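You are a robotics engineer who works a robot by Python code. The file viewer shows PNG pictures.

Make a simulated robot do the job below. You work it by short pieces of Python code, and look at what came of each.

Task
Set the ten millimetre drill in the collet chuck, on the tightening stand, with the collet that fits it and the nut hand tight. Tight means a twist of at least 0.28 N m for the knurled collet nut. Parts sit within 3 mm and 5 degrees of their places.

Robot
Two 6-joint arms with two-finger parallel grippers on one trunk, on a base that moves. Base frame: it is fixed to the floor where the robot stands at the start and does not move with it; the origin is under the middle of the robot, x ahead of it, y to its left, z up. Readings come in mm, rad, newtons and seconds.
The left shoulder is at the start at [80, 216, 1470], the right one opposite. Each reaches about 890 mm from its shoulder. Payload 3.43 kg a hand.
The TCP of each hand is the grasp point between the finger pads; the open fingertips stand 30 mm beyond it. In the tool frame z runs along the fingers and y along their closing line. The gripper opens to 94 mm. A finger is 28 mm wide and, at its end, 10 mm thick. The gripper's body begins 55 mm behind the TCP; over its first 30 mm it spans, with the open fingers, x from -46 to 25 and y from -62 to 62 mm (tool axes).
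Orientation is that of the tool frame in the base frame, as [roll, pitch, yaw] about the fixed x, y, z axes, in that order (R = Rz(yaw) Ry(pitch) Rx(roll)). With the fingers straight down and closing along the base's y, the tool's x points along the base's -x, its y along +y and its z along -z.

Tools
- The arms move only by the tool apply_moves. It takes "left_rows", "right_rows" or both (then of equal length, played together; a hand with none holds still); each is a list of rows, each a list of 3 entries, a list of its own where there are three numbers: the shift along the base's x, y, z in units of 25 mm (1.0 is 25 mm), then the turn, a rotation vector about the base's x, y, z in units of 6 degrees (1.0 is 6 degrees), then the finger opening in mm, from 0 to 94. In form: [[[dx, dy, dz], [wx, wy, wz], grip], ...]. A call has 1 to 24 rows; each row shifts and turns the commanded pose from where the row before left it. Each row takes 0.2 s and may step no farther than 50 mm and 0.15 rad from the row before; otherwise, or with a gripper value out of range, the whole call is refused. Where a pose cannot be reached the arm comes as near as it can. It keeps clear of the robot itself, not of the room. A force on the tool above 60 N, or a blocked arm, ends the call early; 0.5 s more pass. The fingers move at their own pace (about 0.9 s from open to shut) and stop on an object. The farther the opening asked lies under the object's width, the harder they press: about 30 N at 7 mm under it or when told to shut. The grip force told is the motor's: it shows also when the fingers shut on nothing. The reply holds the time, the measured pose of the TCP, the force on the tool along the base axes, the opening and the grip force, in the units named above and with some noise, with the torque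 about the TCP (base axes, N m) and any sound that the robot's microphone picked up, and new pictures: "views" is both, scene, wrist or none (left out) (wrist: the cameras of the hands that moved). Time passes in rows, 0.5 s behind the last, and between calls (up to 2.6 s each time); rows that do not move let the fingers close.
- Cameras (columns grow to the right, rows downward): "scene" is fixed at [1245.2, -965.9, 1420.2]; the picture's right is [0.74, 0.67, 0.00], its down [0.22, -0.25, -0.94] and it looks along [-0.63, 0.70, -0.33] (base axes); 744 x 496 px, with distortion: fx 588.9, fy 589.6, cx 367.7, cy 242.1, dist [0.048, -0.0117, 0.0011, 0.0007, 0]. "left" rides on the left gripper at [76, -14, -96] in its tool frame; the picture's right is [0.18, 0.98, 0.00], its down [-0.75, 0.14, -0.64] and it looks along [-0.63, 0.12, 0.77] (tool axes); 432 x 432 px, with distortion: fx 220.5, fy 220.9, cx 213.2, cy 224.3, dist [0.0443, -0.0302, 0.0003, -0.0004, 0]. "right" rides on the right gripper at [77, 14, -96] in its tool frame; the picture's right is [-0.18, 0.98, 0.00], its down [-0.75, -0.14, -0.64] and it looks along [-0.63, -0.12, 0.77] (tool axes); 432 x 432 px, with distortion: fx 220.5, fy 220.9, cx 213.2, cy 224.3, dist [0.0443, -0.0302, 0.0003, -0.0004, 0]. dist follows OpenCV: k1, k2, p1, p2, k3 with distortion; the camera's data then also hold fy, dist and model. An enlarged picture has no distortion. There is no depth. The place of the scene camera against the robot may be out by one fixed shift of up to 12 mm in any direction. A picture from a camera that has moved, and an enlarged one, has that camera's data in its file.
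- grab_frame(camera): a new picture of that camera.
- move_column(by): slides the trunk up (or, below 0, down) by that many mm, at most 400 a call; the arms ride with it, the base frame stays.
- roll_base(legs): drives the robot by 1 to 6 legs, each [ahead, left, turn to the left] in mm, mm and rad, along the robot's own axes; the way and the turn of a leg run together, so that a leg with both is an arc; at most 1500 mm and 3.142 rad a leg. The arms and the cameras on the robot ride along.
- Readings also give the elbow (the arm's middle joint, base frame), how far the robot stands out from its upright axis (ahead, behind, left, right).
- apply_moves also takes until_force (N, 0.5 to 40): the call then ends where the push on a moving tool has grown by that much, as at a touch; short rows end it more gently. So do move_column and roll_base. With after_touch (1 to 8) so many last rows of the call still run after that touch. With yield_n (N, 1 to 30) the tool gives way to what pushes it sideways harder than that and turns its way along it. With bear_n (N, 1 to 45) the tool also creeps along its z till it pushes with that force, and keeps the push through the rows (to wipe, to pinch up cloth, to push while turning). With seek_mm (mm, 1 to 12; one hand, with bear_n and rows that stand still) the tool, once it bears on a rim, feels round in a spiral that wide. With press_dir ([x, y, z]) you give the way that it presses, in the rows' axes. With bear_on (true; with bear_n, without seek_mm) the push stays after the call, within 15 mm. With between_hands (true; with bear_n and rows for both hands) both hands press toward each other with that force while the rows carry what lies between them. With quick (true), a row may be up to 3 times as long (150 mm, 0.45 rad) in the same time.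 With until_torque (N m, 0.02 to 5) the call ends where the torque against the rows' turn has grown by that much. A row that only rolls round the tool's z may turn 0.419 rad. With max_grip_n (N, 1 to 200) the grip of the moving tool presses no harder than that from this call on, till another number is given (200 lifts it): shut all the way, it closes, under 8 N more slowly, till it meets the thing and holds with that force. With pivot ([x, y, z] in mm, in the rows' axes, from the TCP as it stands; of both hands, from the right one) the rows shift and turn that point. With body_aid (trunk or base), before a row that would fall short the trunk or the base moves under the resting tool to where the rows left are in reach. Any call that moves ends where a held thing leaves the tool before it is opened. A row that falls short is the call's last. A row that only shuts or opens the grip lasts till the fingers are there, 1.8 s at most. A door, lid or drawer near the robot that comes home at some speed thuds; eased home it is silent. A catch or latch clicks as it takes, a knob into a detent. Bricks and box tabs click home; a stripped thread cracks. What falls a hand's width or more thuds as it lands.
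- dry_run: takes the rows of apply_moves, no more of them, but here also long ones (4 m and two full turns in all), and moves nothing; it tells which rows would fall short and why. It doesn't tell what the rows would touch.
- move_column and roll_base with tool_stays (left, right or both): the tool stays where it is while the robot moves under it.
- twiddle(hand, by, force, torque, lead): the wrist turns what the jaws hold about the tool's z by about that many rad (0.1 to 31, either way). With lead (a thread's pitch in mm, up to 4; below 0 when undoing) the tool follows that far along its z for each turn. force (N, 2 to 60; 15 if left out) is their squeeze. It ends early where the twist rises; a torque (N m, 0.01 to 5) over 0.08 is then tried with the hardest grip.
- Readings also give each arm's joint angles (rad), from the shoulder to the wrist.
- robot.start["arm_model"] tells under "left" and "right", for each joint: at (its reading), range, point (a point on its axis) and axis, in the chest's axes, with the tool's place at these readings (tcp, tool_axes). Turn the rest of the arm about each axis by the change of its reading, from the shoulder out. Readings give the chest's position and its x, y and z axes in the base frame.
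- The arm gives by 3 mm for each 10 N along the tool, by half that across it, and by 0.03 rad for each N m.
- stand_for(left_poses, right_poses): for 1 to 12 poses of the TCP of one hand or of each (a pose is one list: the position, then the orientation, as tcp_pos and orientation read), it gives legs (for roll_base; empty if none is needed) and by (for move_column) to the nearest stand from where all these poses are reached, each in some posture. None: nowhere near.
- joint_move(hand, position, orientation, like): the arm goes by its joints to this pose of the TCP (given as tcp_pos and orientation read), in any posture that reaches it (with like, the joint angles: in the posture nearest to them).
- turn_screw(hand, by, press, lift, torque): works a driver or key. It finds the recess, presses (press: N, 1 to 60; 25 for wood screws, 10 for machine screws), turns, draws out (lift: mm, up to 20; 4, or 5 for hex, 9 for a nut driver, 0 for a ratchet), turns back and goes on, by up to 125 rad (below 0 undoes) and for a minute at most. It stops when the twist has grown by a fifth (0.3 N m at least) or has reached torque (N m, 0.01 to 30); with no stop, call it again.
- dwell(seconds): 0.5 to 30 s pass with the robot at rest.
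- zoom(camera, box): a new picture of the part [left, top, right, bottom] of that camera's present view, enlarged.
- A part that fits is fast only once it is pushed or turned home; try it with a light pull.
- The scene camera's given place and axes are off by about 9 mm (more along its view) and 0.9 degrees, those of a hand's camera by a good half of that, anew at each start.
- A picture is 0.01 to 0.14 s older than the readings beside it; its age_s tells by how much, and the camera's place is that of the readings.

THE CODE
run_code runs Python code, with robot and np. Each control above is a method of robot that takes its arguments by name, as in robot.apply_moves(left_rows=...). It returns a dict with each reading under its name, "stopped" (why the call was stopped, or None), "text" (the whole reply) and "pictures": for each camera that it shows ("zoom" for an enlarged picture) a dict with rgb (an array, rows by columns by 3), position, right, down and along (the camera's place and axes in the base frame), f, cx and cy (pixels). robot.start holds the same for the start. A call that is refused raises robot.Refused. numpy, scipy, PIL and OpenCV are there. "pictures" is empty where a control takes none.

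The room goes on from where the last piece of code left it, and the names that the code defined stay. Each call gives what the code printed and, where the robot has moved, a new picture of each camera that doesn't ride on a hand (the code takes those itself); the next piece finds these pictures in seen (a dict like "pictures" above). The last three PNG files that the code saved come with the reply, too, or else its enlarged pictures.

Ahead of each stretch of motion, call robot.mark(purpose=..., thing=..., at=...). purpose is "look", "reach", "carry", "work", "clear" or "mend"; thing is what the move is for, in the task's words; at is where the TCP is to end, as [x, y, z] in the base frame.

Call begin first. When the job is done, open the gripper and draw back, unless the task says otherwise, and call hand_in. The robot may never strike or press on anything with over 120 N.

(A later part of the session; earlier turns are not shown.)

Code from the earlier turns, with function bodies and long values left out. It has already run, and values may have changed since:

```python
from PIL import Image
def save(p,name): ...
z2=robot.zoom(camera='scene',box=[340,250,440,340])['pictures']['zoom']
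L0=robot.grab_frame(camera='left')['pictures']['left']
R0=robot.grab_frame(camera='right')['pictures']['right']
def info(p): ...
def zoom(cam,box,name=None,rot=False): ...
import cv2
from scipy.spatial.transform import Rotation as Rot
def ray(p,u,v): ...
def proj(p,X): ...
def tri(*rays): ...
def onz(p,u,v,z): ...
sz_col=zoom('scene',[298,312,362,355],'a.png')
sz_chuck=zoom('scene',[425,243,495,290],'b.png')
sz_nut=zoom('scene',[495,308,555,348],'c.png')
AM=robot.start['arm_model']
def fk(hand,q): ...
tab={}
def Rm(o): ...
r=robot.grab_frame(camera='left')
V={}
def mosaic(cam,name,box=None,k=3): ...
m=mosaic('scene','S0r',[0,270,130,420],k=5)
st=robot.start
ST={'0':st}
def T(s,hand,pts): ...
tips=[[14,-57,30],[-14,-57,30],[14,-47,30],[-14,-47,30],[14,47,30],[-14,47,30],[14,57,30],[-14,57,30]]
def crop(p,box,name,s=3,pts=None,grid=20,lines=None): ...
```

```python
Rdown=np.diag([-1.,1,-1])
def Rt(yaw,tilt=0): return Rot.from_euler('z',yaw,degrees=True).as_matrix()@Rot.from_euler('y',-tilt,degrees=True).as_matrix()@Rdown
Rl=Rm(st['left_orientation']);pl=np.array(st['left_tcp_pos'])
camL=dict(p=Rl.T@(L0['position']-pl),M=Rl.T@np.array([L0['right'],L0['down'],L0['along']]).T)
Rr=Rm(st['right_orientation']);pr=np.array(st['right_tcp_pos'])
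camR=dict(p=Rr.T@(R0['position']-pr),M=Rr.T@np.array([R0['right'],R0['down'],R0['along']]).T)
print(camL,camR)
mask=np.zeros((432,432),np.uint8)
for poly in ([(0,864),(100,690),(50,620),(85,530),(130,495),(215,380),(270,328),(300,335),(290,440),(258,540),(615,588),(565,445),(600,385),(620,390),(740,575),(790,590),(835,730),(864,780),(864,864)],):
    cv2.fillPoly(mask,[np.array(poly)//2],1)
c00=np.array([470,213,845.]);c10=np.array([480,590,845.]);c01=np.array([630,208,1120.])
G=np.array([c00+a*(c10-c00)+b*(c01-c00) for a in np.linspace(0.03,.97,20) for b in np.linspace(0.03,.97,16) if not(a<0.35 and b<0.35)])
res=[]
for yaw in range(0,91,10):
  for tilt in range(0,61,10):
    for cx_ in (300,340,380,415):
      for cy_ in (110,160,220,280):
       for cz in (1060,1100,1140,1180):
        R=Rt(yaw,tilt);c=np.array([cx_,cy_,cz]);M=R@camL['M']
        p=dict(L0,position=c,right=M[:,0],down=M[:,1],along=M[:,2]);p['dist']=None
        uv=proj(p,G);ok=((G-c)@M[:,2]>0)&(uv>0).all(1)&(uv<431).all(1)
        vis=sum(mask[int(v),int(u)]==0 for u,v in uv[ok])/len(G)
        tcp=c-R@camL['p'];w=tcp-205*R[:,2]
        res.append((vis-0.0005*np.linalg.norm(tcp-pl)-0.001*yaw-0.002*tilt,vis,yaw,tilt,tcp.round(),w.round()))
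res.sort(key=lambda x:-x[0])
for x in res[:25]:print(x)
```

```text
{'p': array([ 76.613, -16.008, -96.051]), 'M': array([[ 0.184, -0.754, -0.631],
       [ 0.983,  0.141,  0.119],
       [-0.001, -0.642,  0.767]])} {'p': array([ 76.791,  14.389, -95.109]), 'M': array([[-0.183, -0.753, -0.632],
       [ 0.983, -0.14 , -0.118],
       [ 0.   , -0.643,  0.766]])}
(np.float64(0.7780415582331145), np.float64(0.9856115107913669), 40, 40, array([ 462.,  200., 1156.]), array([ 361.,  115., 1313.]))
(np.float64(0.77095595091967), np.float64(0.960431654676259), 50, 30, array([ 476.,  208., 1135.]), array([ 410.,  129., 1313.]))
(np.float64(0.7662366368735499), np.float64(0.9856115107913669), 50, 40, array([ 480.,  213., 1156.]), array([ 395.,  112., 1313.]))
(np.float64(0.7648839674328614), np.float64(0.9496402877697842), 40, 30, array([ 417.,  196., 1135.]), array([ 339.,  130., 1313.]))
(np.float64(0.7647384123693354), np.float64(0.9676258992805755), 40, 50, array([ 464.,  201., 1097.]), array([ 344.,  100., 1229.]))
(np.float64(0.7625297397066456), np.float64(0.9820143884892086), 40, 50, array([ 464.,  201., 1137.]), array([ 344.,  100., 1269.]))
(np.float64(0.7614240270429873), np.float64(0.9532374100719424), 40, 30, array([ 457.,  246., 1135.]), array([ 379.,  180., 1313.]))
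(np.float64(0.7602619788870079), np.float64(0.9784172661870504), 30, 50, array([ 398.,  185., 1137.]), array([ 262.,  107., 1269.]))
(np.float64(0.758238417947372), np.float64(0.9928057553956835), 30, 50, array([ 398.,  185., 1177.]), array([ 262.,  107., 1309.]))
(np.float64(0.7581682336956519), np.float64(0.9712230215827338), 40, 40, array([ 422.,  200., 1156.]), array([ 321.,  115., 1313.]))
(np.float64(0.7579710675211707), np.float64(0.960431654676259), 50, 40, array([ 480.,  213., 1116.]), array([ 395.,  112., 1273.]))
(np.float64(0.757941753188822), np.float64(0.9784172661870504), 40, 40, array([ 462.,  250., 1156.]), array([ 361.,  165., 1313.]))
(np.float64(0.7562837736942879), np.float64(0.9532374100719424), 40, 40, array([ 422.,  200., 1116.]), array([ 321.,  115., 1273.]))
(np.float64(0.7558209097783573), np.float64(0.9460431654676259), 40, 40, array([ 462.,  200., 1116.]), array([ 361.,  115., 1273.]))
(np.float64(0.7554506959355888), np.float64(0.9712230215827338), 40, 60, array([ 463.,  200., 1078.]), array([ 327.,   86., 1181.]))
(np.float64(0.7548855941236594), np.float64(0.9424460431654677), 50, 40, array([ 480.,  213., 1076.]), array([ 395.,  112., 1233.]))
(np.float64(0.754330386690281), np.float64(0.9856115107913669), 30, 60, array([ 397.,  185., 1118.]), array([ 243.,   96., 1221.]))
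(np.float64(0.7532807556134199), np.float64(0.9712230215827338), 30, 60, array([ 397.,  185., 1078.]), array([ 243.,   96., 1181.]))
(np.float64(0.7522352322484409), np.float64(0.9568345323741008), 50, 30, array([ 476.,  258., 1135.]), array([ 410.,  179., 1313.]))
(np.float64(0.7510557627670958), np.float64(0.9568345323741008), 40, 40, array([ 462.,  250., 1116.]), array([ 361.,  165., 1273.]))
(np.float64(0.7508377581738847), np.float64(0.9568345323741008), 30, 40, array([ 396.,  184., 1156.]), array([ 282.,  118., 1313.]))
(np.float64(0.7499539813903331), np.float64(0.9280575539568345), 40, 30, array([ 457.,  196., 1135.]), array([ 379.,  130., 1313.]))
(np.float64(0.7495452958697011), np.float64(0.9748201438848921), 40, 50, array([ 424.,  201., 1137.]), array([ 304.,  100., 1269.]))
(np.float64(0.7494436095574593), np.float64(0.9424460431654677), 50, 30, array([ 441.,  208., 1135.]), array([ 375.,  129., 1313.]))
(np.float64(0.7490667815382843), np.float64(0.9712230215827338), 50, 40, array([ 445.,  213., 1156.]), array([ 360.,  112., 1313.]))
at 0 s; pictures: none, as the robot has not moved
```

```python
from scipy.spatial.transform import Slerp
from scipy.interpolate import PchipInterpolator
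cur=st
CMD={'left':[np.array(st['left_tcp_pos'],float),Rdown.copy(),94.],'right':[np.array(st['right_tcp_pos'],float),Rdown.copy(),94.]}
def plan(hand,wps,v=35.,w=0.12,nmin=3,ease=True):
    """wps: list of (pos,R,grip); smooth rows from the commanded pose"""
    p0,R0_,g0=CMD[hand]
    P=[np.array(p0,float)];Rs=[R0_];Gs=[g0]
    for p,R,g in wps:
        P.append(np.array(p,float));Rs.append(Rs[-1] if R is None else R);Gs.append(Gs[-1] if g is None else g)
    P=np.array(P)
    d=[max(np.linalg.norm(P[i+1]-P[i])/v,Rot.from_matrix(Rs[i+1]@Rs[i].T).magnitude()/w,1e-3) for i in range(len(P)-1)]
    s=np.r_[0,np.cumsum(d)]
    n=max(nmin,int(np.ceil(s[-1]+(1.6 if ease else 0))))
    wt=np.ones(n)
    if ease and n>=4: wt[[0,-1]]=0.4;wt[[1,-2]]=0.8
    u=np.clip(np.r_[0,np.cumsum(wt)]/wt.sum()*s[-1],0,s[-1])
    pp=PchipInterpolator(s,P)(u);rr=Slerp(s,Rot.from_matrix(np.array(Rs)))(u);gg=np.interp(u,s,Gs)
    rows=[[((pp[i+1]-pp[i])/25).tolist(),((rr[i+1]*rr[i].inv()).as_rotvec()/np.radians(6)).tolist(),float(gg[i+1])] for i in range(n)]
    return rows,[P[-1],Rs[-1],Gs[-1]]
LOG=[]
def show(r,hand):
    R=Rm(r[hand+'_orientation']);e=Rot.from_matrix(R@Rdown.T).as_euler('zyx',degrees=True)
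    print('t',r['time'],'stop',r['stopped'],'|',hand,r[hand+'_tcp_pos'],'yaw,ry,rx',e.round(2),'F',r[hand+'_wrist_force'],'M',r[hand+'_moment'],'grip',r[hand+'_grip_width'],r[hand+'_finger_force'],'chest',r['chest position'])
    known=('time','left_tcp','left_ori','left_wrist_force','left_mom','left_grip','left_fing','left_joint','left_elb','right_tcp','right_ori','right_wrist_force','right_mom','right_grip','right_fing','right_joint','right_elb','trunk tr','robot x','stands','chest')
    for l in r['text'].split('\n'):
        if not l.startswith(known): print('   >',l)
def sync(hand):
    CMD[hand][0]=np.array(cur[hand+'_tcp_pos'],float);CMD[hand][1]=Rm(cur[hand+'_orientation'])
def go(hand,wps,v=35.,w=0.12,nmin=3,ease=True,still=0,**kw):
    global cur
    rows,end=plan(hand,wps,v,w,nmin,ease)
    rows+=[[[0,0,0],[0,0,0],float(end[2])]]*still
    r=robot.apply_moves(**{hand+'_rows':rows},**kw)
    cur=r;LOG.append(r);CMD[hand]=end
    show(r,hand)
    if r['stopped']: CMD[hand][0]=np.array(r[hand+'_tcp_pos'],float)
    return r
def dry(hand,wps,**k):
    rows,_=plan(hand,wps,**k);print(len(rows),robot.dry_run(**{hand+'_rows':rows})['text'])
dry('left',[([465,200,1095],Rt(45,40),94)])
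dry('left',[([465,200,1080],Rt(42,42),94)])
```

```text
11 every row is in reach
11 every row is in reach
at 0 s; pictures: scene
```

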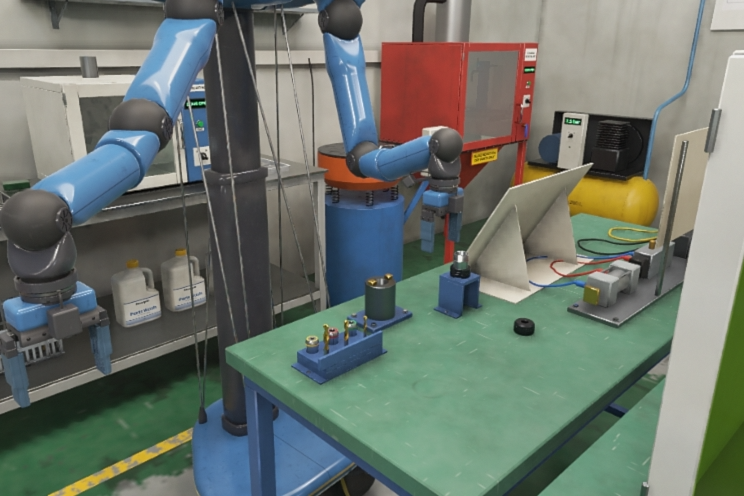

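```python
robot.mark(purpose='look',thing='assembly card beside the tightening stand',at=[465,200,1090])
r=go('left',[([465,200,1090],Rt(43,40),94)])
ST['1']=r
m=mosaic('left','L1',[0,0,432,330]);print(info(m))
Image.fromarray(m['rgb']).rotate(180).save('a.png')
```

```text
t 2.6 stop None | left [465.3, 200.0, 1092.1] yaw,ry,rx [ 50.53 -28.19  29.63] F [0.2, -0.8, 0.0] M [0.01, 0.02, 0.0] grip 93.9 0.0 chest [0.9, -0.2, 1471.3]
   > left joints allow a turn about the tool's z of: [3.84, -2.094]
{'f': 661.5, 'cx': 639.5999999999999, 'cy': 672.9000000000001, 'cam': 'left', 'position': array([ 387.7,  106.1, 1116.1]), 'right': array([-0.774,  0.622, -0.121]), 'down': array([0.022, 0.217, 0.976]), 'along': array([ 0.633,  0.752, -0.182]), 'sd': array([0., 0., 0.])}
at 3 s; pictures: scene, a.png
```

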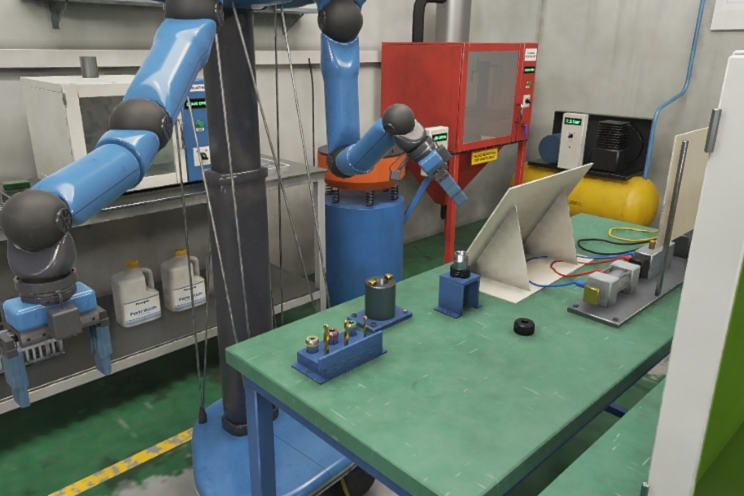

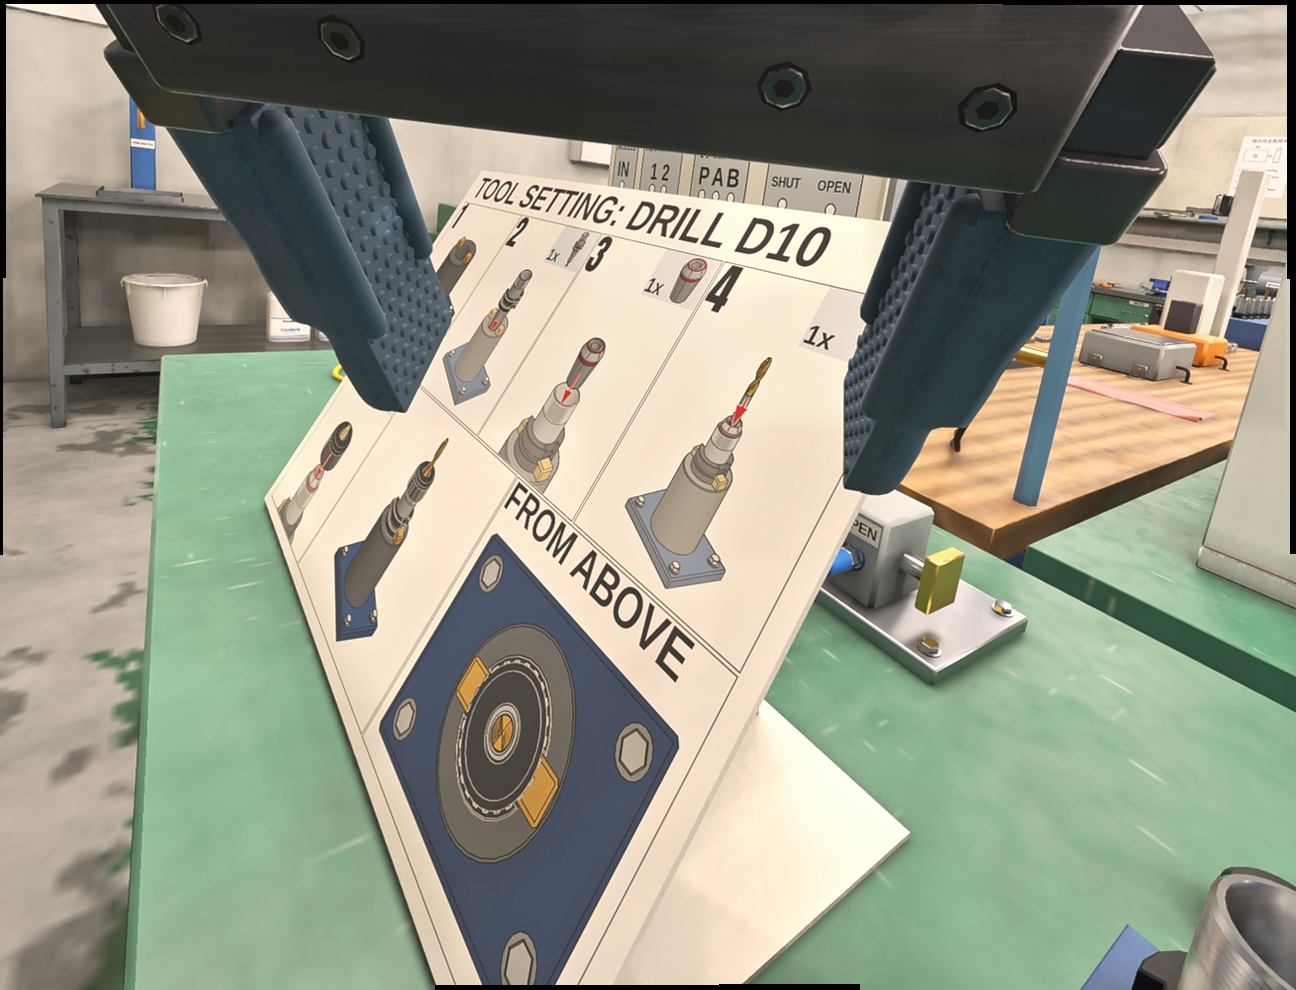

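```python
m=mosaic('left','L1z',[130,0,350,280],k=6)
def cv_(u,v): return [((1295-u)/3-130)*6,(989-v)/3*6]
src=np.float32([cv_(466,203),cv_(737,677),cv_(362,735),cv_(272,496)])
# rectify by the card's plane
c00=onz(V['L0'],890,384,842);c10=onz(V['L1'],1295-265,989-497,842);print(c00,c10)
ex=(c00-c10)/np.linalg.norm(c00-c10);nn=np.cross([0,0,1],ex);ey=0.5*nn+np.array([0,0,0.866])
Q=np.array([c10-20*ex+350*ey,c00+20*ex+350*ey,c00+20*ex-10*ey,c10-20*ex-10*ey])
Wd=int((np.linalg.norm(c00-c10)+40)*3.5);Hd=int(360*3.5)
H=cv2.getPerspectiveTransform(proj(m,Q).astype(np.float32),np.float32([[0,0],[Wd,0],[Wd,Hd],[0,Hd]]))
Image.fromarray(cv2.warpPerspective(m['rgb'],H,(Wd,Hd),flags=cv2.INTER_CUBIC)).save('a.png')
m=mosaic('scene','S1',[370,100,494,220],k=6);save(m,'b.png')
```

```text
[470.989 214.941 842.   ] [477.4   664.893 842.   ]
at 3 s; pictures: a.png, b.png
```

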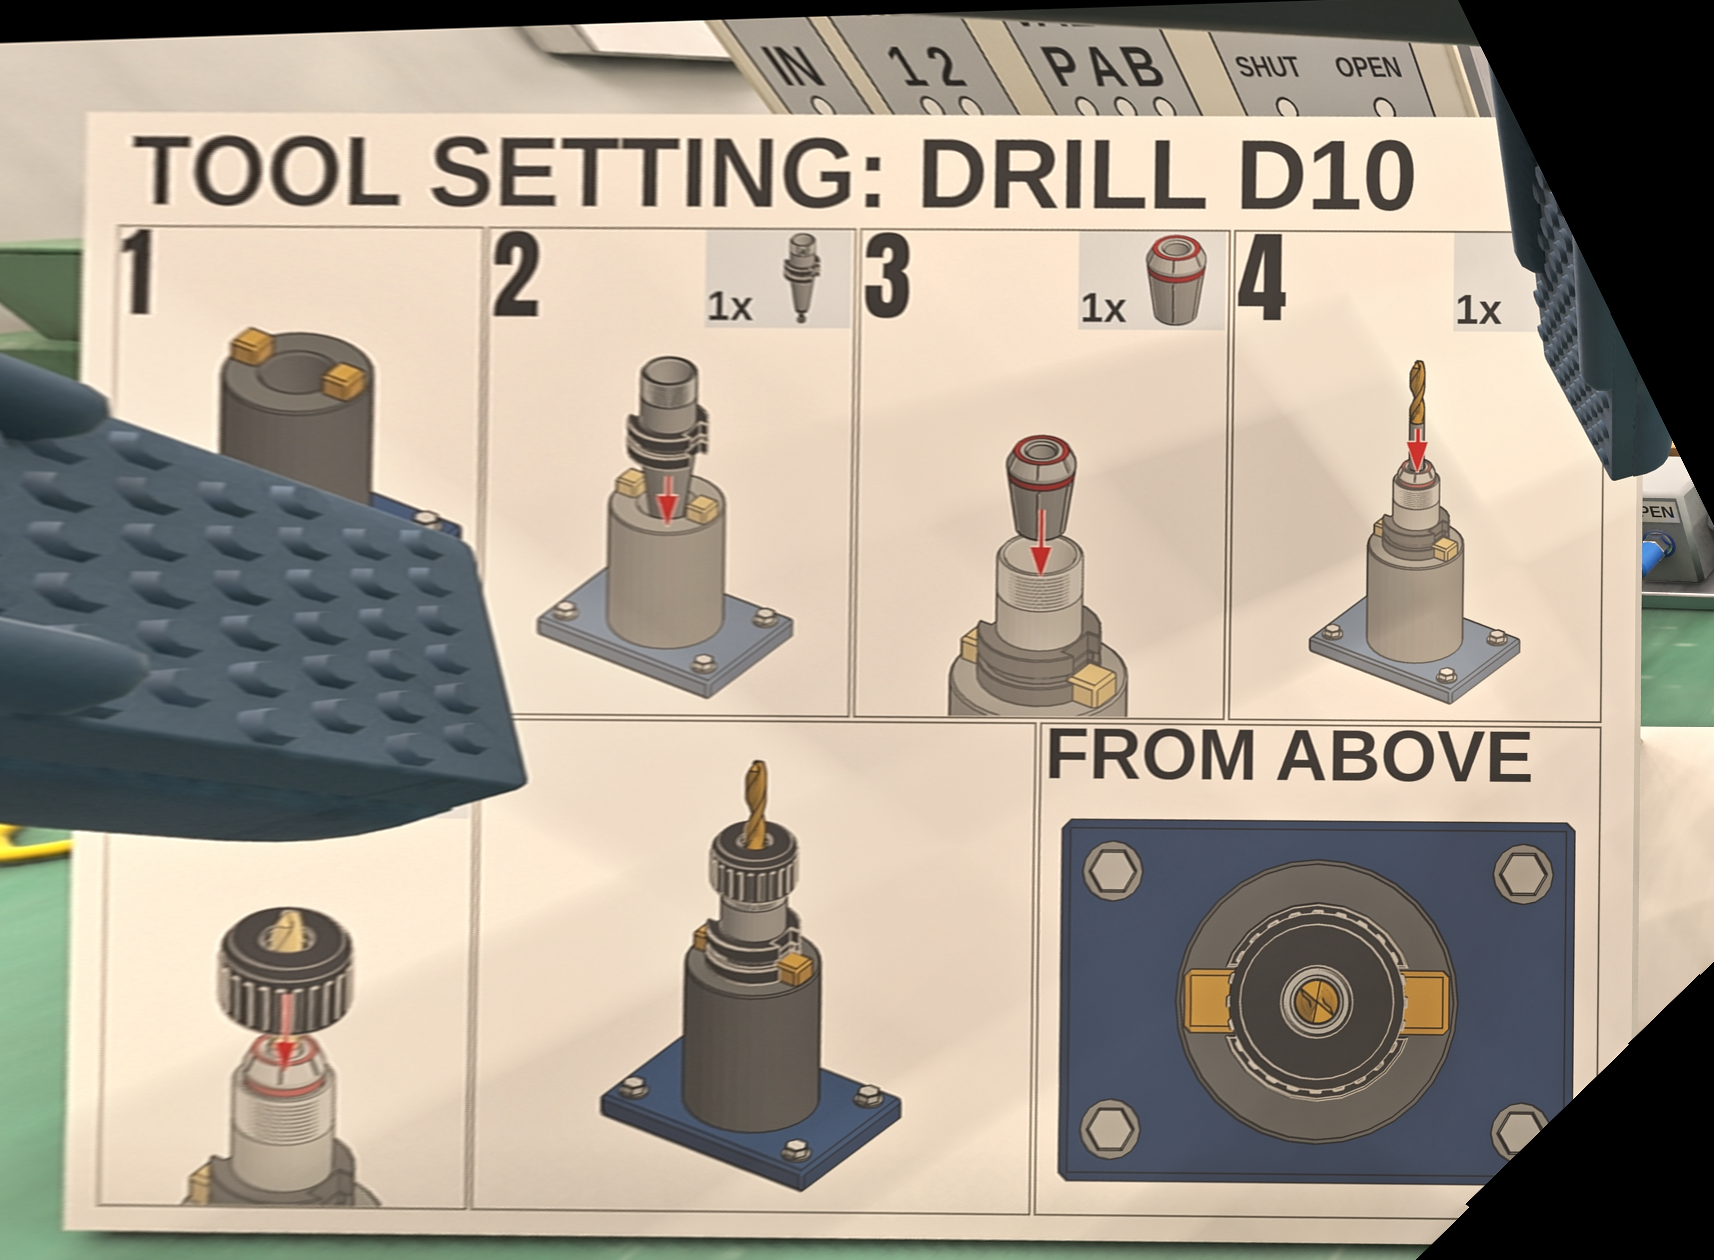

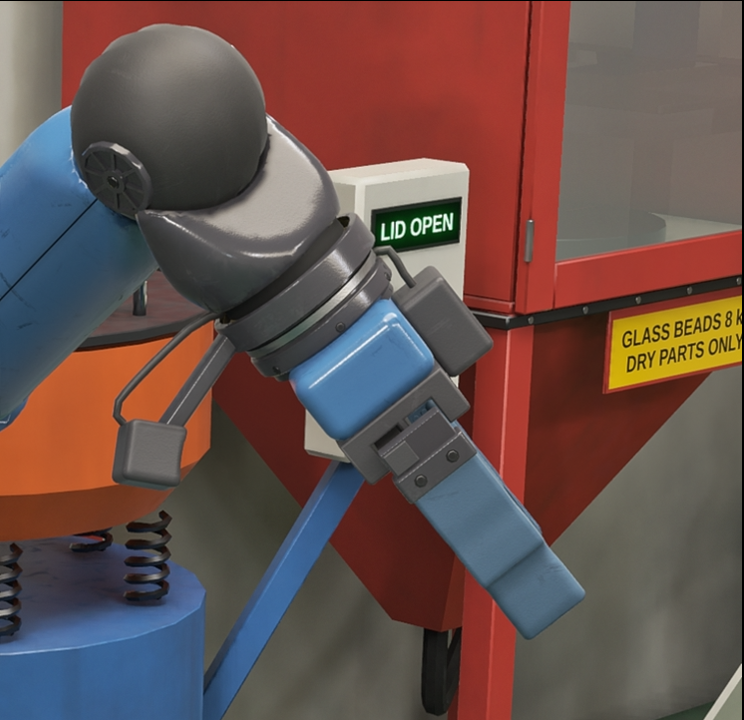

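```python
def sheet(items,name,s=5,h=40,cols=4,grid=10):
    ims=[]
    for it in items:
        vn,u,v=it[:3]
        im=crop(V[vn],[int(u)-h,int(v)-h,int(u)+h,int(v)+h],None,s,pts=[(u,v)],grid=grid)
        cv2.putText(im,f'{vn} {it[3] if len(it)>3 else ""} {u:.1f},{v:.1f}',(50,im.shape[0]-8),0,0.5,(255,255,255),1)
        ims.append(im)
    while len(ims)%cols: ims.append(np.zeros_like(ims[0]))
    Image.fromarray(np.vstack([np.hstack(ims[i:i+cols]) for i in range(0,len(ims),cols)])).save(name)
crop(V['S0'],[1000,400,1300,700],'a.png',4)
crop(V['S0'],[1070,640,1370,1010],'b.png',3.5)
crop(V['L0'],[390,470,690,840],'c.png',3.5);
```

```text
at 3 s; pictures: a.png, b.png, c.png
```

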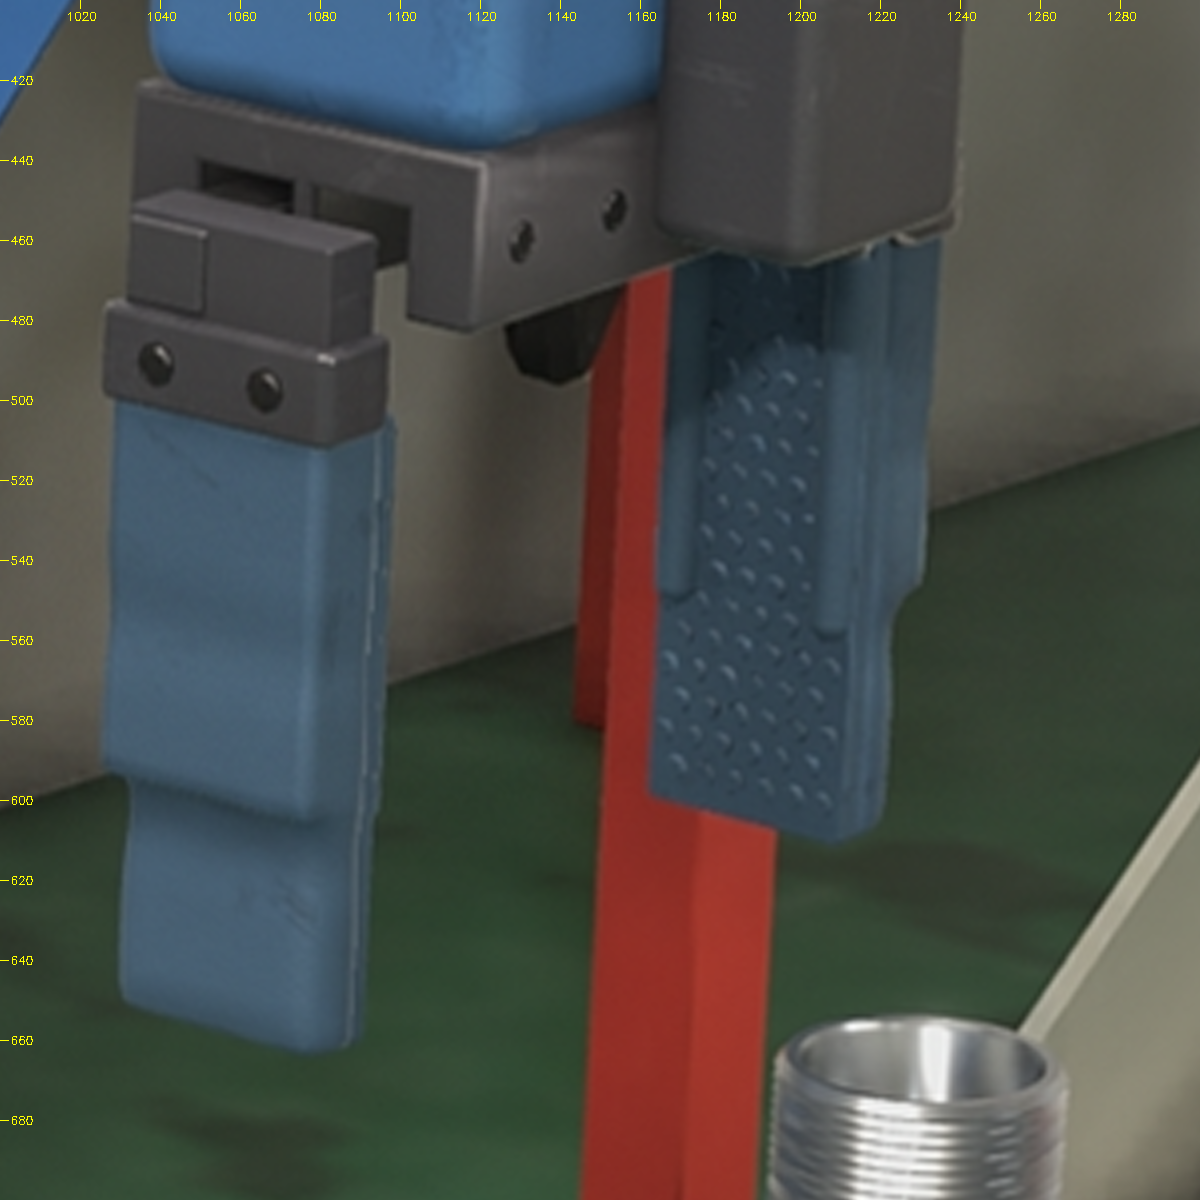

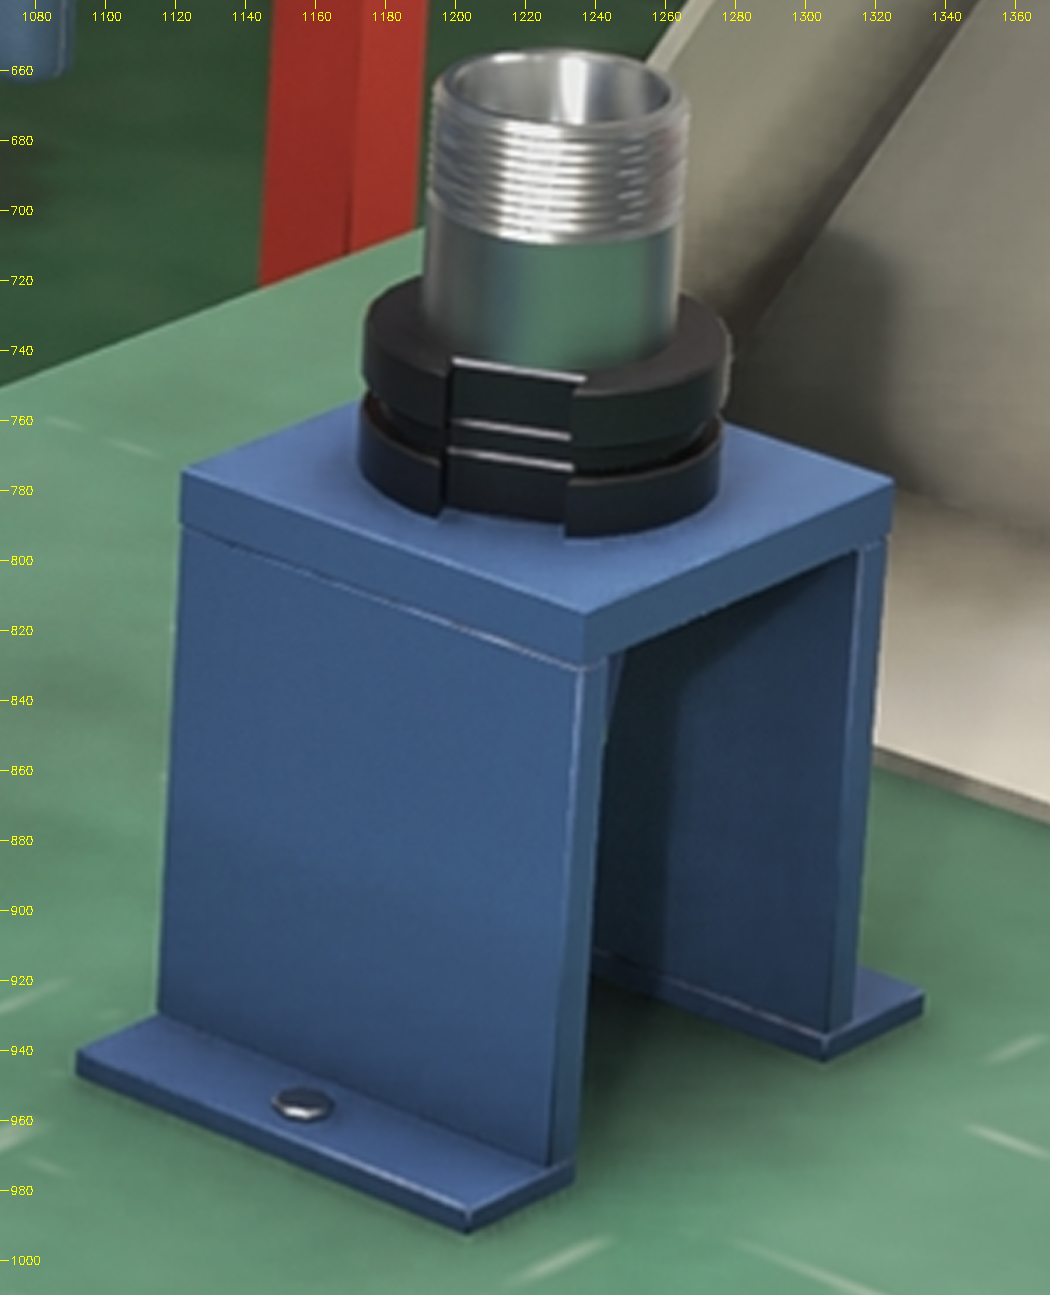

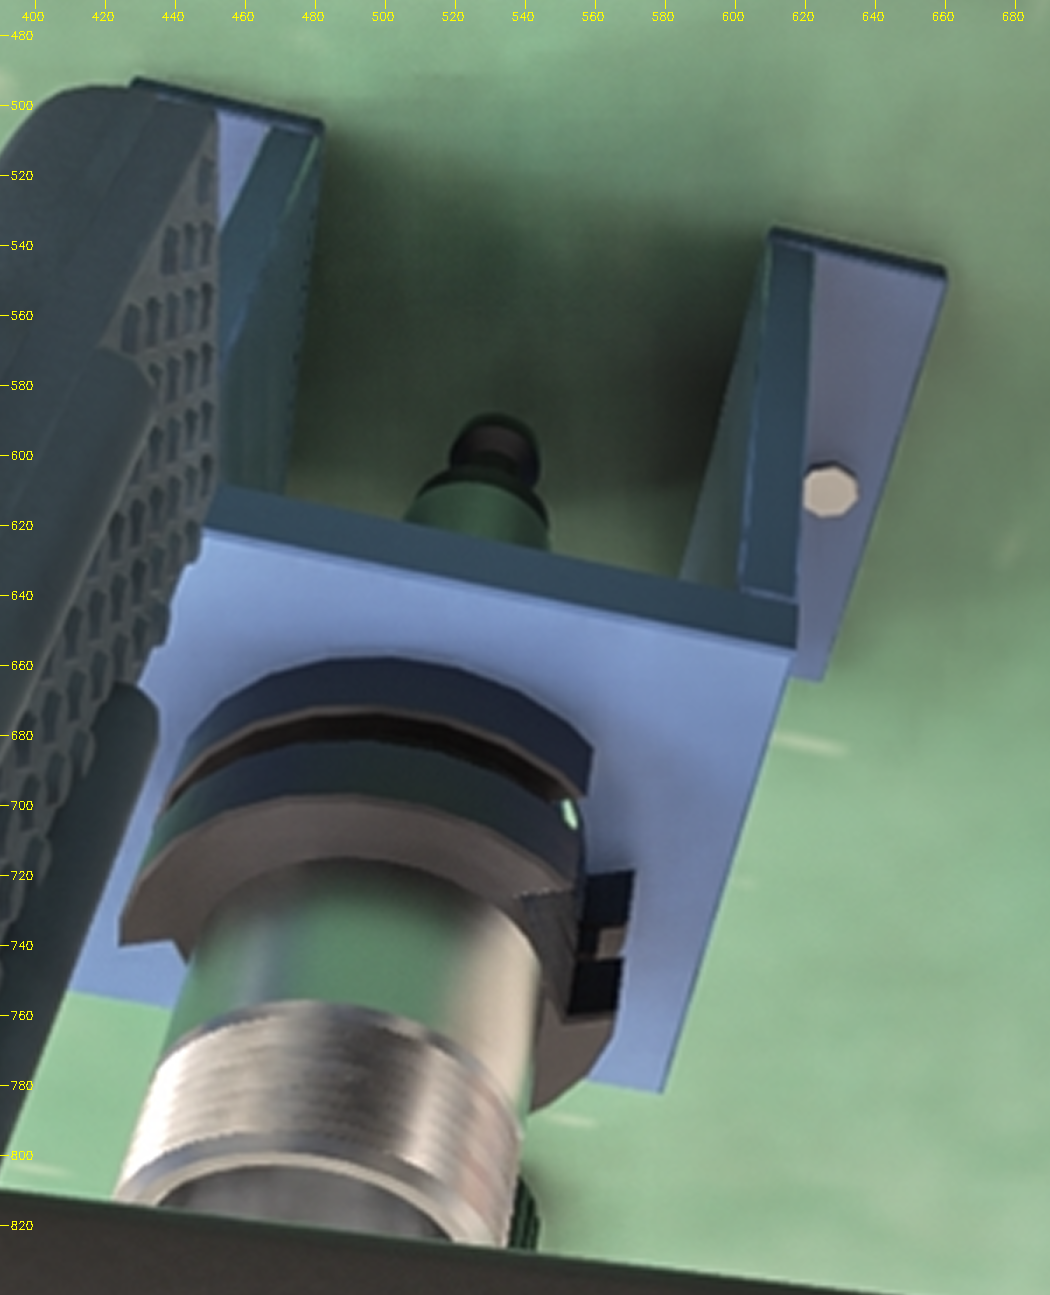

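```python
def r1(u,v): return 1295-u,989-v
sheet([('S0r',167.5,337),('S0r',241.5,313.5),('S0r',480.5,236.5),('S0r',49.5,402),('S1',421,481),('S1',452,457),('L0',308,881),('L0',511,903),('L0',954,950),('L0',1117,966),('L0',891,577),('L0',845,670)],'a.png',s=4)
sheet([('S0',951,950),('L0',200,411),('S0',694,971),('S0',794,1017),('L0',165,203),('S0',1500,912),('L0',728,752),('L1',*r1(909,832)),('S0',1796,921),('L1',*r1(930,642)),('S0',1991,987),('L1',*r1(1003,605)),('S0',1755,935),('L1',*r1(934,672)),('L1',*r1(1128,925)),('S0',1882,219),('L1',*r1(477,171)),('S0',1824,465),('L1',*r1(162,355)),('S0',55,1135)],'b.png',s=4,cols=5)
```

```text
at 3 s; pictures: a.png, b.png
```

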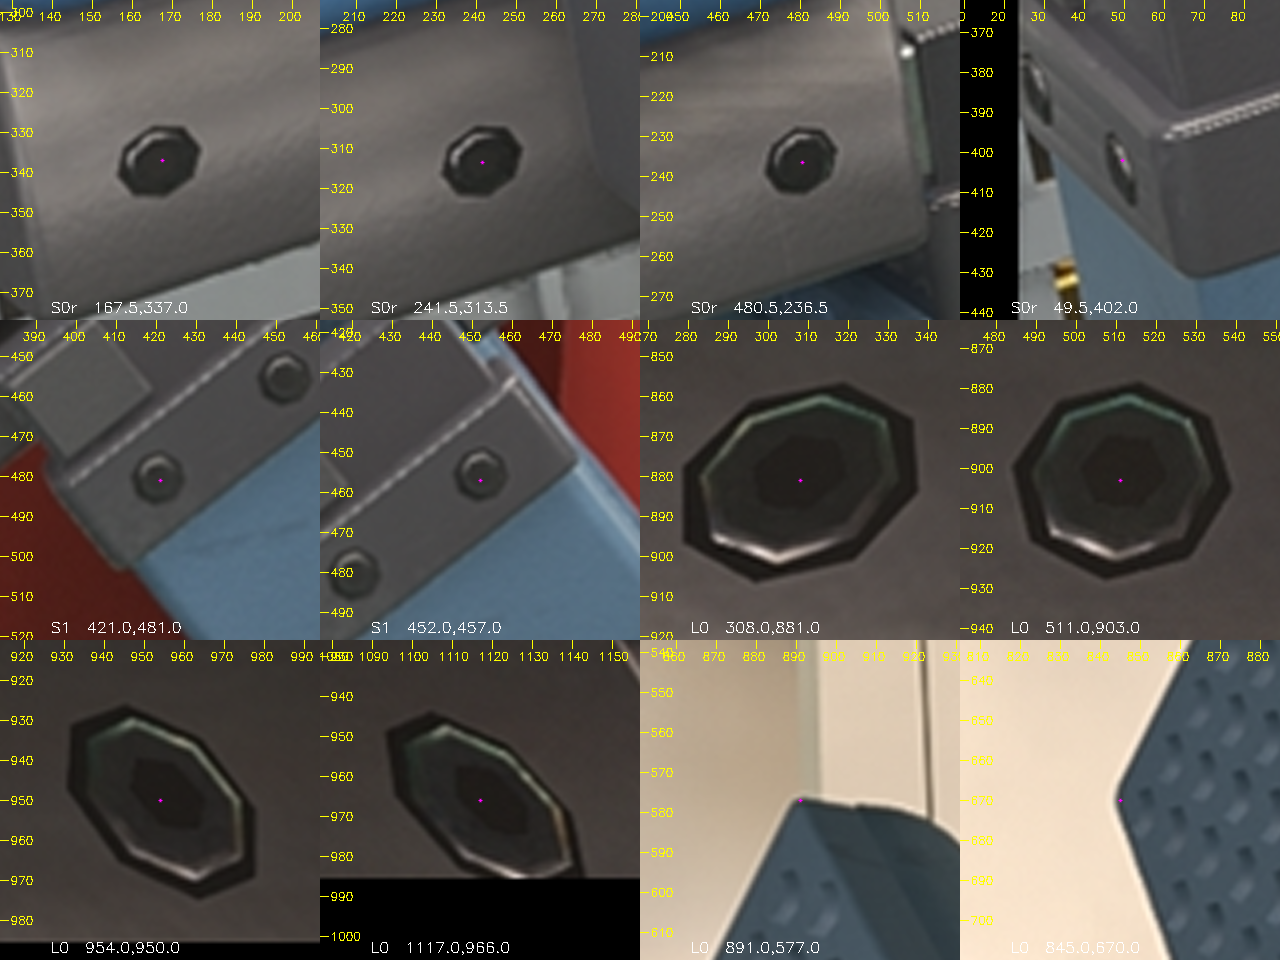

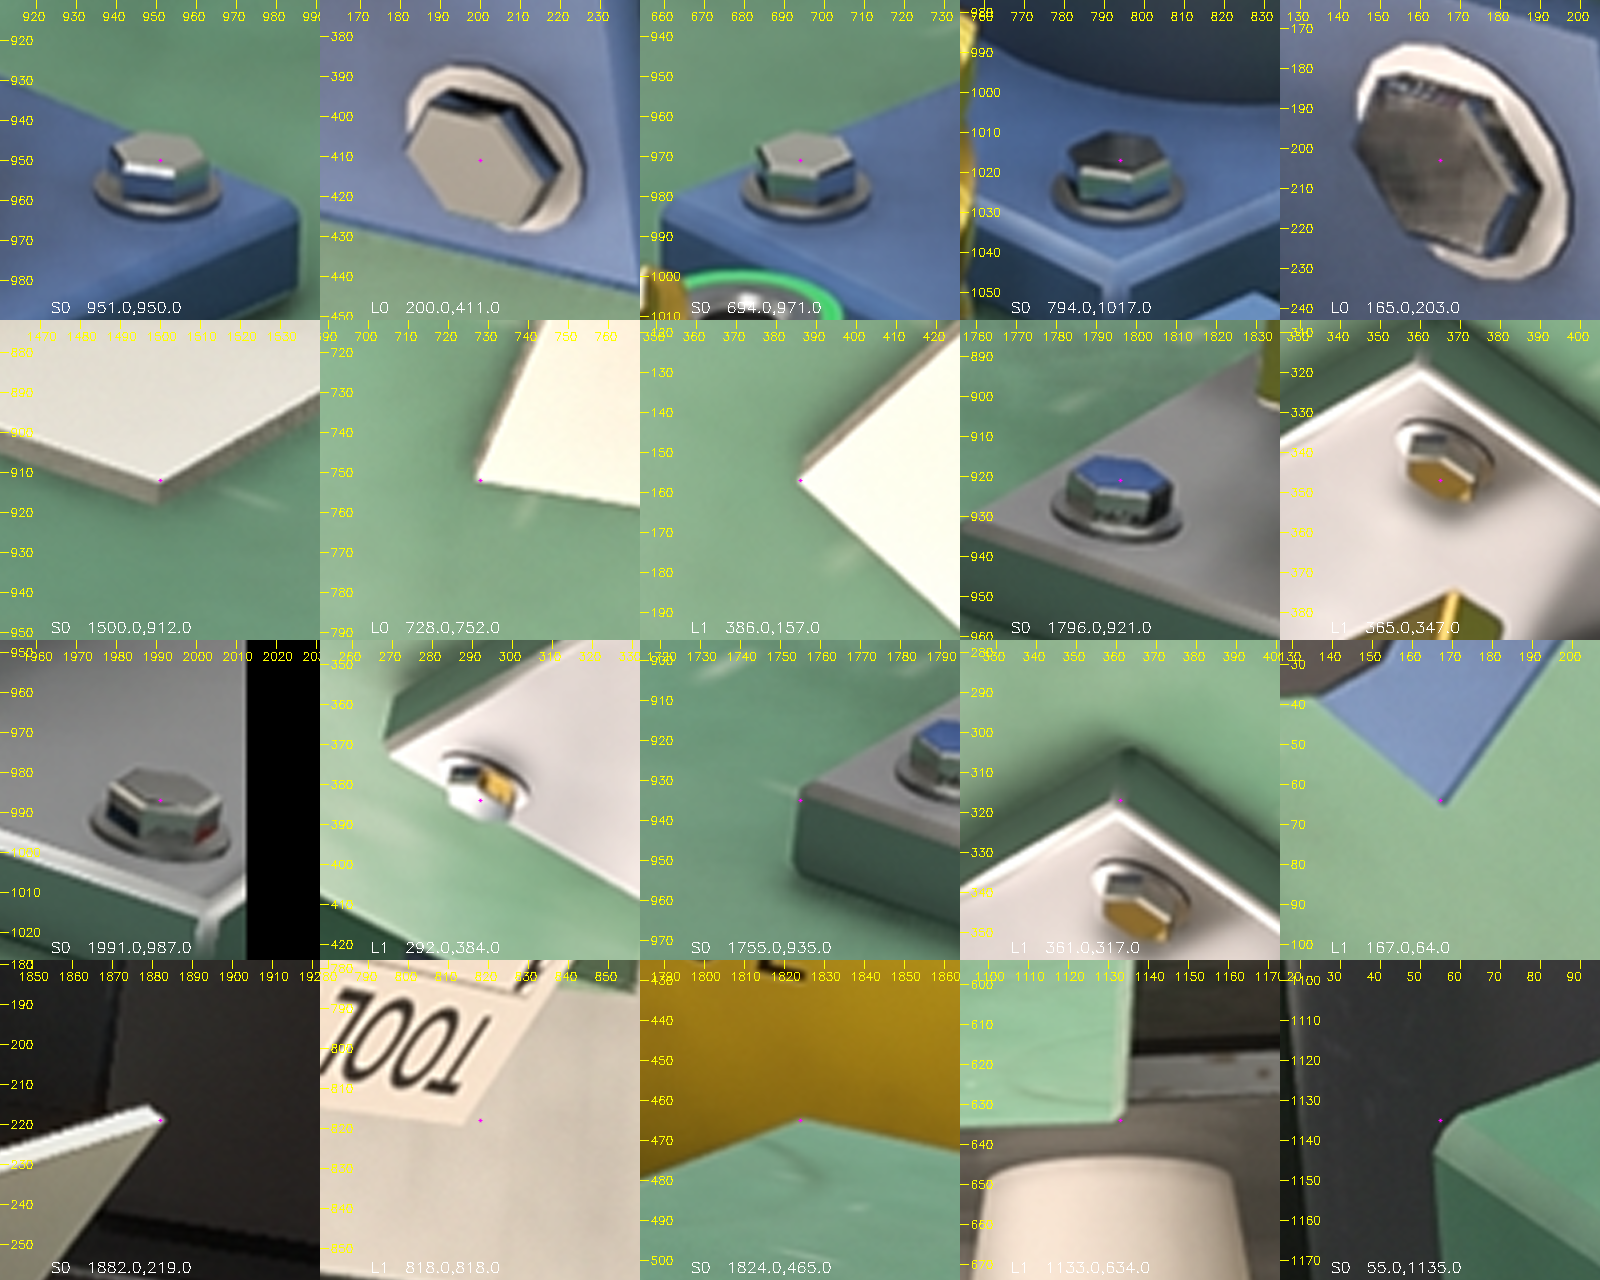

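```python
from scipy.optimize import least_squares
for k in ('0','1'):
    s=ST[k];print(k,Rm(s['left_orientation']).T@(V['L'+k]['position']-np.array(s['left_tcp_pos'])))
def orth(M):
    U,_,Vt=np.linalg.svd(M);return U@Vt
def rv(w): return cv2.Rodrigues(np.array(w,float))[0]
def Mof(p): return orth(np.array([p['right'],p['down'],p['along']]).T)
NOM={'left':(np.array([76.3,-14.3,-95.7]),orth(camL['M'])),'right':(np.array([76.6,14.3,-95.7]),orth(camR['M']))}
PAR={};PRI={};OBS=[];EXTRA=[];POSE={}
def par(n,v,sd=None):
    PAR[n]=np.atleast_1d(np.array(v,float))
    if sd is not None: PRI[n]=(PAR[n].copy(),np.broadcast_to(np.array(sd,float),PAR[n].shape).copy())
par('sc',np.zeros(6),[9,9,9,.012,.012,.012]);par('cleft',np.zeros(6),[4,4,5,.008,.008,.008]);par('cright',np.zeros(6),[4,4,5,.008,.008,.008])
def addpose(key,hand,states=(),views=()):
    ps=[np.array(s[hand+'_tcp_pos'],float) for s in states];Rs=[Rm(s[hand+'_orientation']) for s in states]
    for vn in views:
        R=Mof(V[vn])@NOM[hand][1].T;Rs.append(R);ps.append(V[vn]['position']-R@NOM[hand][0]);V[vn]['pose']=key
    POSE[key]=(hand,np.mean(ps,0),orth(np.mean(Rs,0)),np.mean([s[hand+'_grip_width'] for s in states]))
    par('n'+key,np.zeros(6),[.6,.6,.6,.001,.001,.001])
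class Ctx:
    def __init__(s,P): s.P=P;s.c={};s.__dict__.update(P)
    def pose(s,key):
        if key not in s.c:
            h,p,R,w=POSE[key];n=s.P['n'+key];s.c[key]=(p+n[:3],rv(n[3:])@R)
        return s.c[key]
    def T(s,key,x):
        p,R=s.pose(key);return p+np.array(x,float)@R.T
    def cam(s,vn):
        v=V[vn];k='C'+(v['cam'] if v['cam']=='scene' else v['pose'])
        if k not in s.c:
            if v['cam']=='scene': s.c[k]=(v['position']+s.sc[:3],SM@rv(s.sc[3:]))
            else:
                p,R=s.pose(v['pose']);c=s.P['c'+v['cam']];t,M=NOM[v['cam']]
                s.c[k]=(p+R@(t+M@c[:3]),R@M@rv(c[3:]))
        return s.c[k]
    def pr(s,vn,X):
        o,M=s.cam(vn);v=V[vn];c=(np.array(X,float)-o)@M
        return c[...,:2]/c[...,2:]*v['f']+[v['cx'],v['cy']]
SM=Mof(V['S0'])
def F2(b,x,y,z):
    c,s=np.cos(b[2]),np.sin(b[2]);return np.array([b[0]+c*x-s*y,b[1]+s*x+c*y,z])
def ob(vn,expr,u,v,sd=0.7): OBS.append((vn,expr,eval('lambda c:'+expr),np.array([u,v]),sd))
def solve(verbose=True,thr=1.5):
    global SD
    names=list(PAR);idx=np.r_[0,np.cumsum([len(PAR[n]) for n in names])]
    un=lambda x:{n:x[idx[i]:idx[i+1]] for i,n in enumerate(names)}
    def f(x):
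        c=Ctx(un(x))
        return np.concatenate([(c.pr(vn,fn(c))-uv)/sd for vn,e,fn,uv,sd in OBS]+[np.atleast_1d(g(c)) for _,g in EXTRA]+[(c.P[n]-m)/s for n,(m,s) in PRI.items()])
    r=least_squares(f,np.concatenate([PAR[n] for n in names]),x_scale='jac',loss='soft_l1',f_scale=2,max_nfev=40)
    PAR.update(un(r.x));SD=un(np.sqrt(np.abs(np.diag(np.linalg.pinv(r.jac.T@r.jac,hermitian=True)))))
    c=Ctx(PAR);print('cost',round(r.cost,1),'n',len(r.fun),len(r.x))
    for vn,e,fn,uv,sd in OBS:
        d=c.pr(vn,fn(c))-uv
        if np.abs(d).max()>thr*sd: print('  res',vn,e,d.round(1))
    for n,g in EXTRA: print('  x',n,np.sqrt(np.mean(np.square(g(c)))).round(2),end=';')
    print()
    for n in names:
        if verbose is True or (verbose and n in verbose): print(n,PAR[n].round(4),'+-',SD[n].round(3))
def cal(vn):
    o,M=Ctx(PAR).cam(vn);return dict(V[vn],position=o,right=M[:,0],down=M[:,1],along=M[:,2])
addpose('l0','left',[ST['0']],['L0']);addpose('l1','left',[ST['1']],['L1']);V['L1z']['pose']='l1'
mosaic('right','R0',[0,0,432,330])
addpose('r0','right',[ST['0'],ST['1']],['R0'])
par('fs',[8,15,-48],10);par('rs',[25,25,42,-65],[1.5,10,10,10]);par('tip',[14,0,30],[.5,.5,.7])
def fscrew(vn,key,a,b=None,side=-1,sd=.7):
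    w=POSE[key][3]/2
    if a: ob(vn,f"c.T('{key}',[c.fs[0],{side}*({w}+c.fs[1]),c.fs[2]])",*a,sd)
    if b: ob(vn,f"c.T('{key}',[-c.fs[0],{side}*({w}+c.fs[1]),c.fs[2]])",*b,sd)
def rscrew(vn,key,sx,pts,sd=.7):
    for y,p in zip(('-c.rs[2]','-c.rs[1]','c.rs[1]','c.rs[2]'),pts):
        if p: ob(vn,f"c.T('{key}',[{sx}*c.rs[0],{y},c.rs[3]])",*p,sd)
def tipc(vn,key,sx,sy,u,v,sd=1.2): ob(vn,f"c.T('{key}',[{sx}*c.tip[0],{sy}*({POSE[key][3]/2}+c.tip[1]),c.tip[2]])",u,v,sd)
fscrew('S0','l0',(1039,490.7),(1066,497.3));rscrew('S0','l0',-1,[(1130.3,460.3),(1153.3,452.3)])
tipc('S0','l0',1,1,1162,598.5);tipc('S0','l0',-1,1,1209.5,611,1.5)
rscrew('S0r','r0',-1,[(166.7,337.2),(241.3,313.2),None,(480,236)]);fscrew('S0r','r0',(28.5,383.5),(49.3,403.5),sd=1.2)
fscrew('S1','l1',(420.3,480),(452,455.5))
rscrew('L0','l0',1,[(308,881.3),(511.3,903),(954.3,950.3),(1117.2,966.5)],1.)
tipc('L0','l0',1,-1,452,501,2);tipc('L0','l0',1,1,890,576.5,2);tipc('L0','l0',-1,1,844,669,2)
par('tz',[845]);par('rk',[590,80,0]);par('rkd',[33,33,80,50,3],10)
rk=lambda sx,sy:f"F2(c.rk,{sx}*c.rkd[0],{sy}*c.rkd[1],c.tz[0]+c.rkd[2])"
rf=lambda sx,sy,t=1:f"F2(c.rk,{sx}*c.rkd[0],{sy}*c.rkd[3],c.tz[0]+{t}*c.rkd[4])"
b_=lambda u,v:(1070+u/3.5,640+v/3.5);c_=lambda u,v:(390+u/3.5,470+v/3.5)
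ob('S0',rk(-1,-1),*b_(181,471));ob('S0',rk(1,-1),*b_(585,613));ob('S0',rk(1,1),*b_(894,481))
ob('S0',rf(-1,-1),*b_(76,1052));ob('S0',rf(-1,-1,0),*b_(76,1075));ob('S0',rf(1,-1),*b_(468,1213));ob('S0',rf(1,-1,0),*b_(467,1235));ob('S0',rf(1,1),*b_(924,992))
ob('L0',rk(-1,1),*c_(797,650));ob('L0',rk(1,1),*c_(663,1094));ob('L0',rf(-1,1),*c_(948,281));ob('L0',rf(1,1),*c_(823,682));ob('L0',rf(-1,-1,0),*c_(135,76));ob('L1',rk(1,1),167.3,65)
par('sb',[490,-80,0]);par('sbd',[30,48,15],10)
sb=lambda sx,sy:f"F2(c.sb,{sx}*c.sbd[0],{sy}*c.sbd[1],c.tz[0]+c.sbd[2])"
ob('S0',sb(1,1),950.3,947.3);ob('S0',sb(-1,-1),695,968.5);ob('S0',sb(1,-1),793.7,1014.5);ob('L0',sb(1,1),198.5,412.3);ob('L0',sb(-1,1),164.3,205.3)
def free(n,obs,sd=.7):
    par(n,tri(*[ray(cal(vn),u,v) for vn,u,v in obs])[0])
    for vn,u,v in obs: ob(vn,'c.'+n,u,v,sd)
free('p1',[('S0',1499.7,912.3),('L0',726.7,752.3),('L1',385,157)])
free('p2',[('S0',1795.3,919),('L1',365,346.7)]);free('p3',[('S0',1992,983.5),('L1',291.7,385)])
free('p4',[('S0',1879,215),('L1',814,819)]);free('p5',[('S0',1823,464.5),('L1',1133,634.5)],1.5)
solve();save(V['R0'],'a.png')
```

```text
0 [ 76.613 -16.008 -96.051]
1 [ 77.12  -16.084 -95.963]
cost 10.5 n 154 76

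sc [-8.668 12.867 -3.618  0.013 -0.003 -0.009] +- [2.745 1.527 2.229 0.002 0.002 0.001]
cleft [-4.762 -2.787 -3.972  0.001 -0.008 -0.004] +- [0.193 0.492 0.575 0.002 0.002 0.001]
cright [0. 0. 0. 0. 0. 0.] +- [4.    4.    5.    0.008 0.008 0.008]
nl0 [ 0.214  0.073  0.551 -0.     0.    -0.   ] +- [0.491 0.473 0.473 0.001 0.001 0.001]
nl1 [-0.152 -0.013 -0.52   0.    -0.     0.   ] +- [0.495 0.494 0.504 0.001 0.001 0.001]
nr0 [-0.025 -0.107 -0.008 -0.     0.    -0.   ] +- [0.591 0.599 0.563 0.001 0.001 0.001]
fs [  7.45   16.181 -48.958] +- [0.145 0.31  0.695]
rs [ 24.249  21.614  39.341 -64.355] +- [0.277 0.099 0.135 0.687]
tip [13.711  0.791 29.722] +- [0.242 0.283 0.638]
tz [850.062] +- [0.844]
rk [573.399  88.771  -0.068] +- [0.585 0.532 0.003]
rkd [31.841 31.957 79.153 47.78   3.117] +- [0.112 0.174 0.295 0.15  0.293]
sb [481.654 -74.959  -0.07 ] +- [0.702 0.536 0.004]
sbd [29.984 47.919 17.235] +- [0.142 0.252 0.33 ]
p1 [657.359 197.835 852.886] +- [0.669 0.704 0.906]
p2 [772.569 253.33  867.063] +- [0.731 0.973 0.992]
p3 [862.409 247.363 867.067] +- [0.768 1.124 1.06 ]
p4 [ 627.012  619.666 1114.622] +- [1.12  1.939 1.019]
p5 [ 440.611 1057.293  848.895] +- [2.411 7.134 2.445]
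at 3 s; pictures: a.png
```

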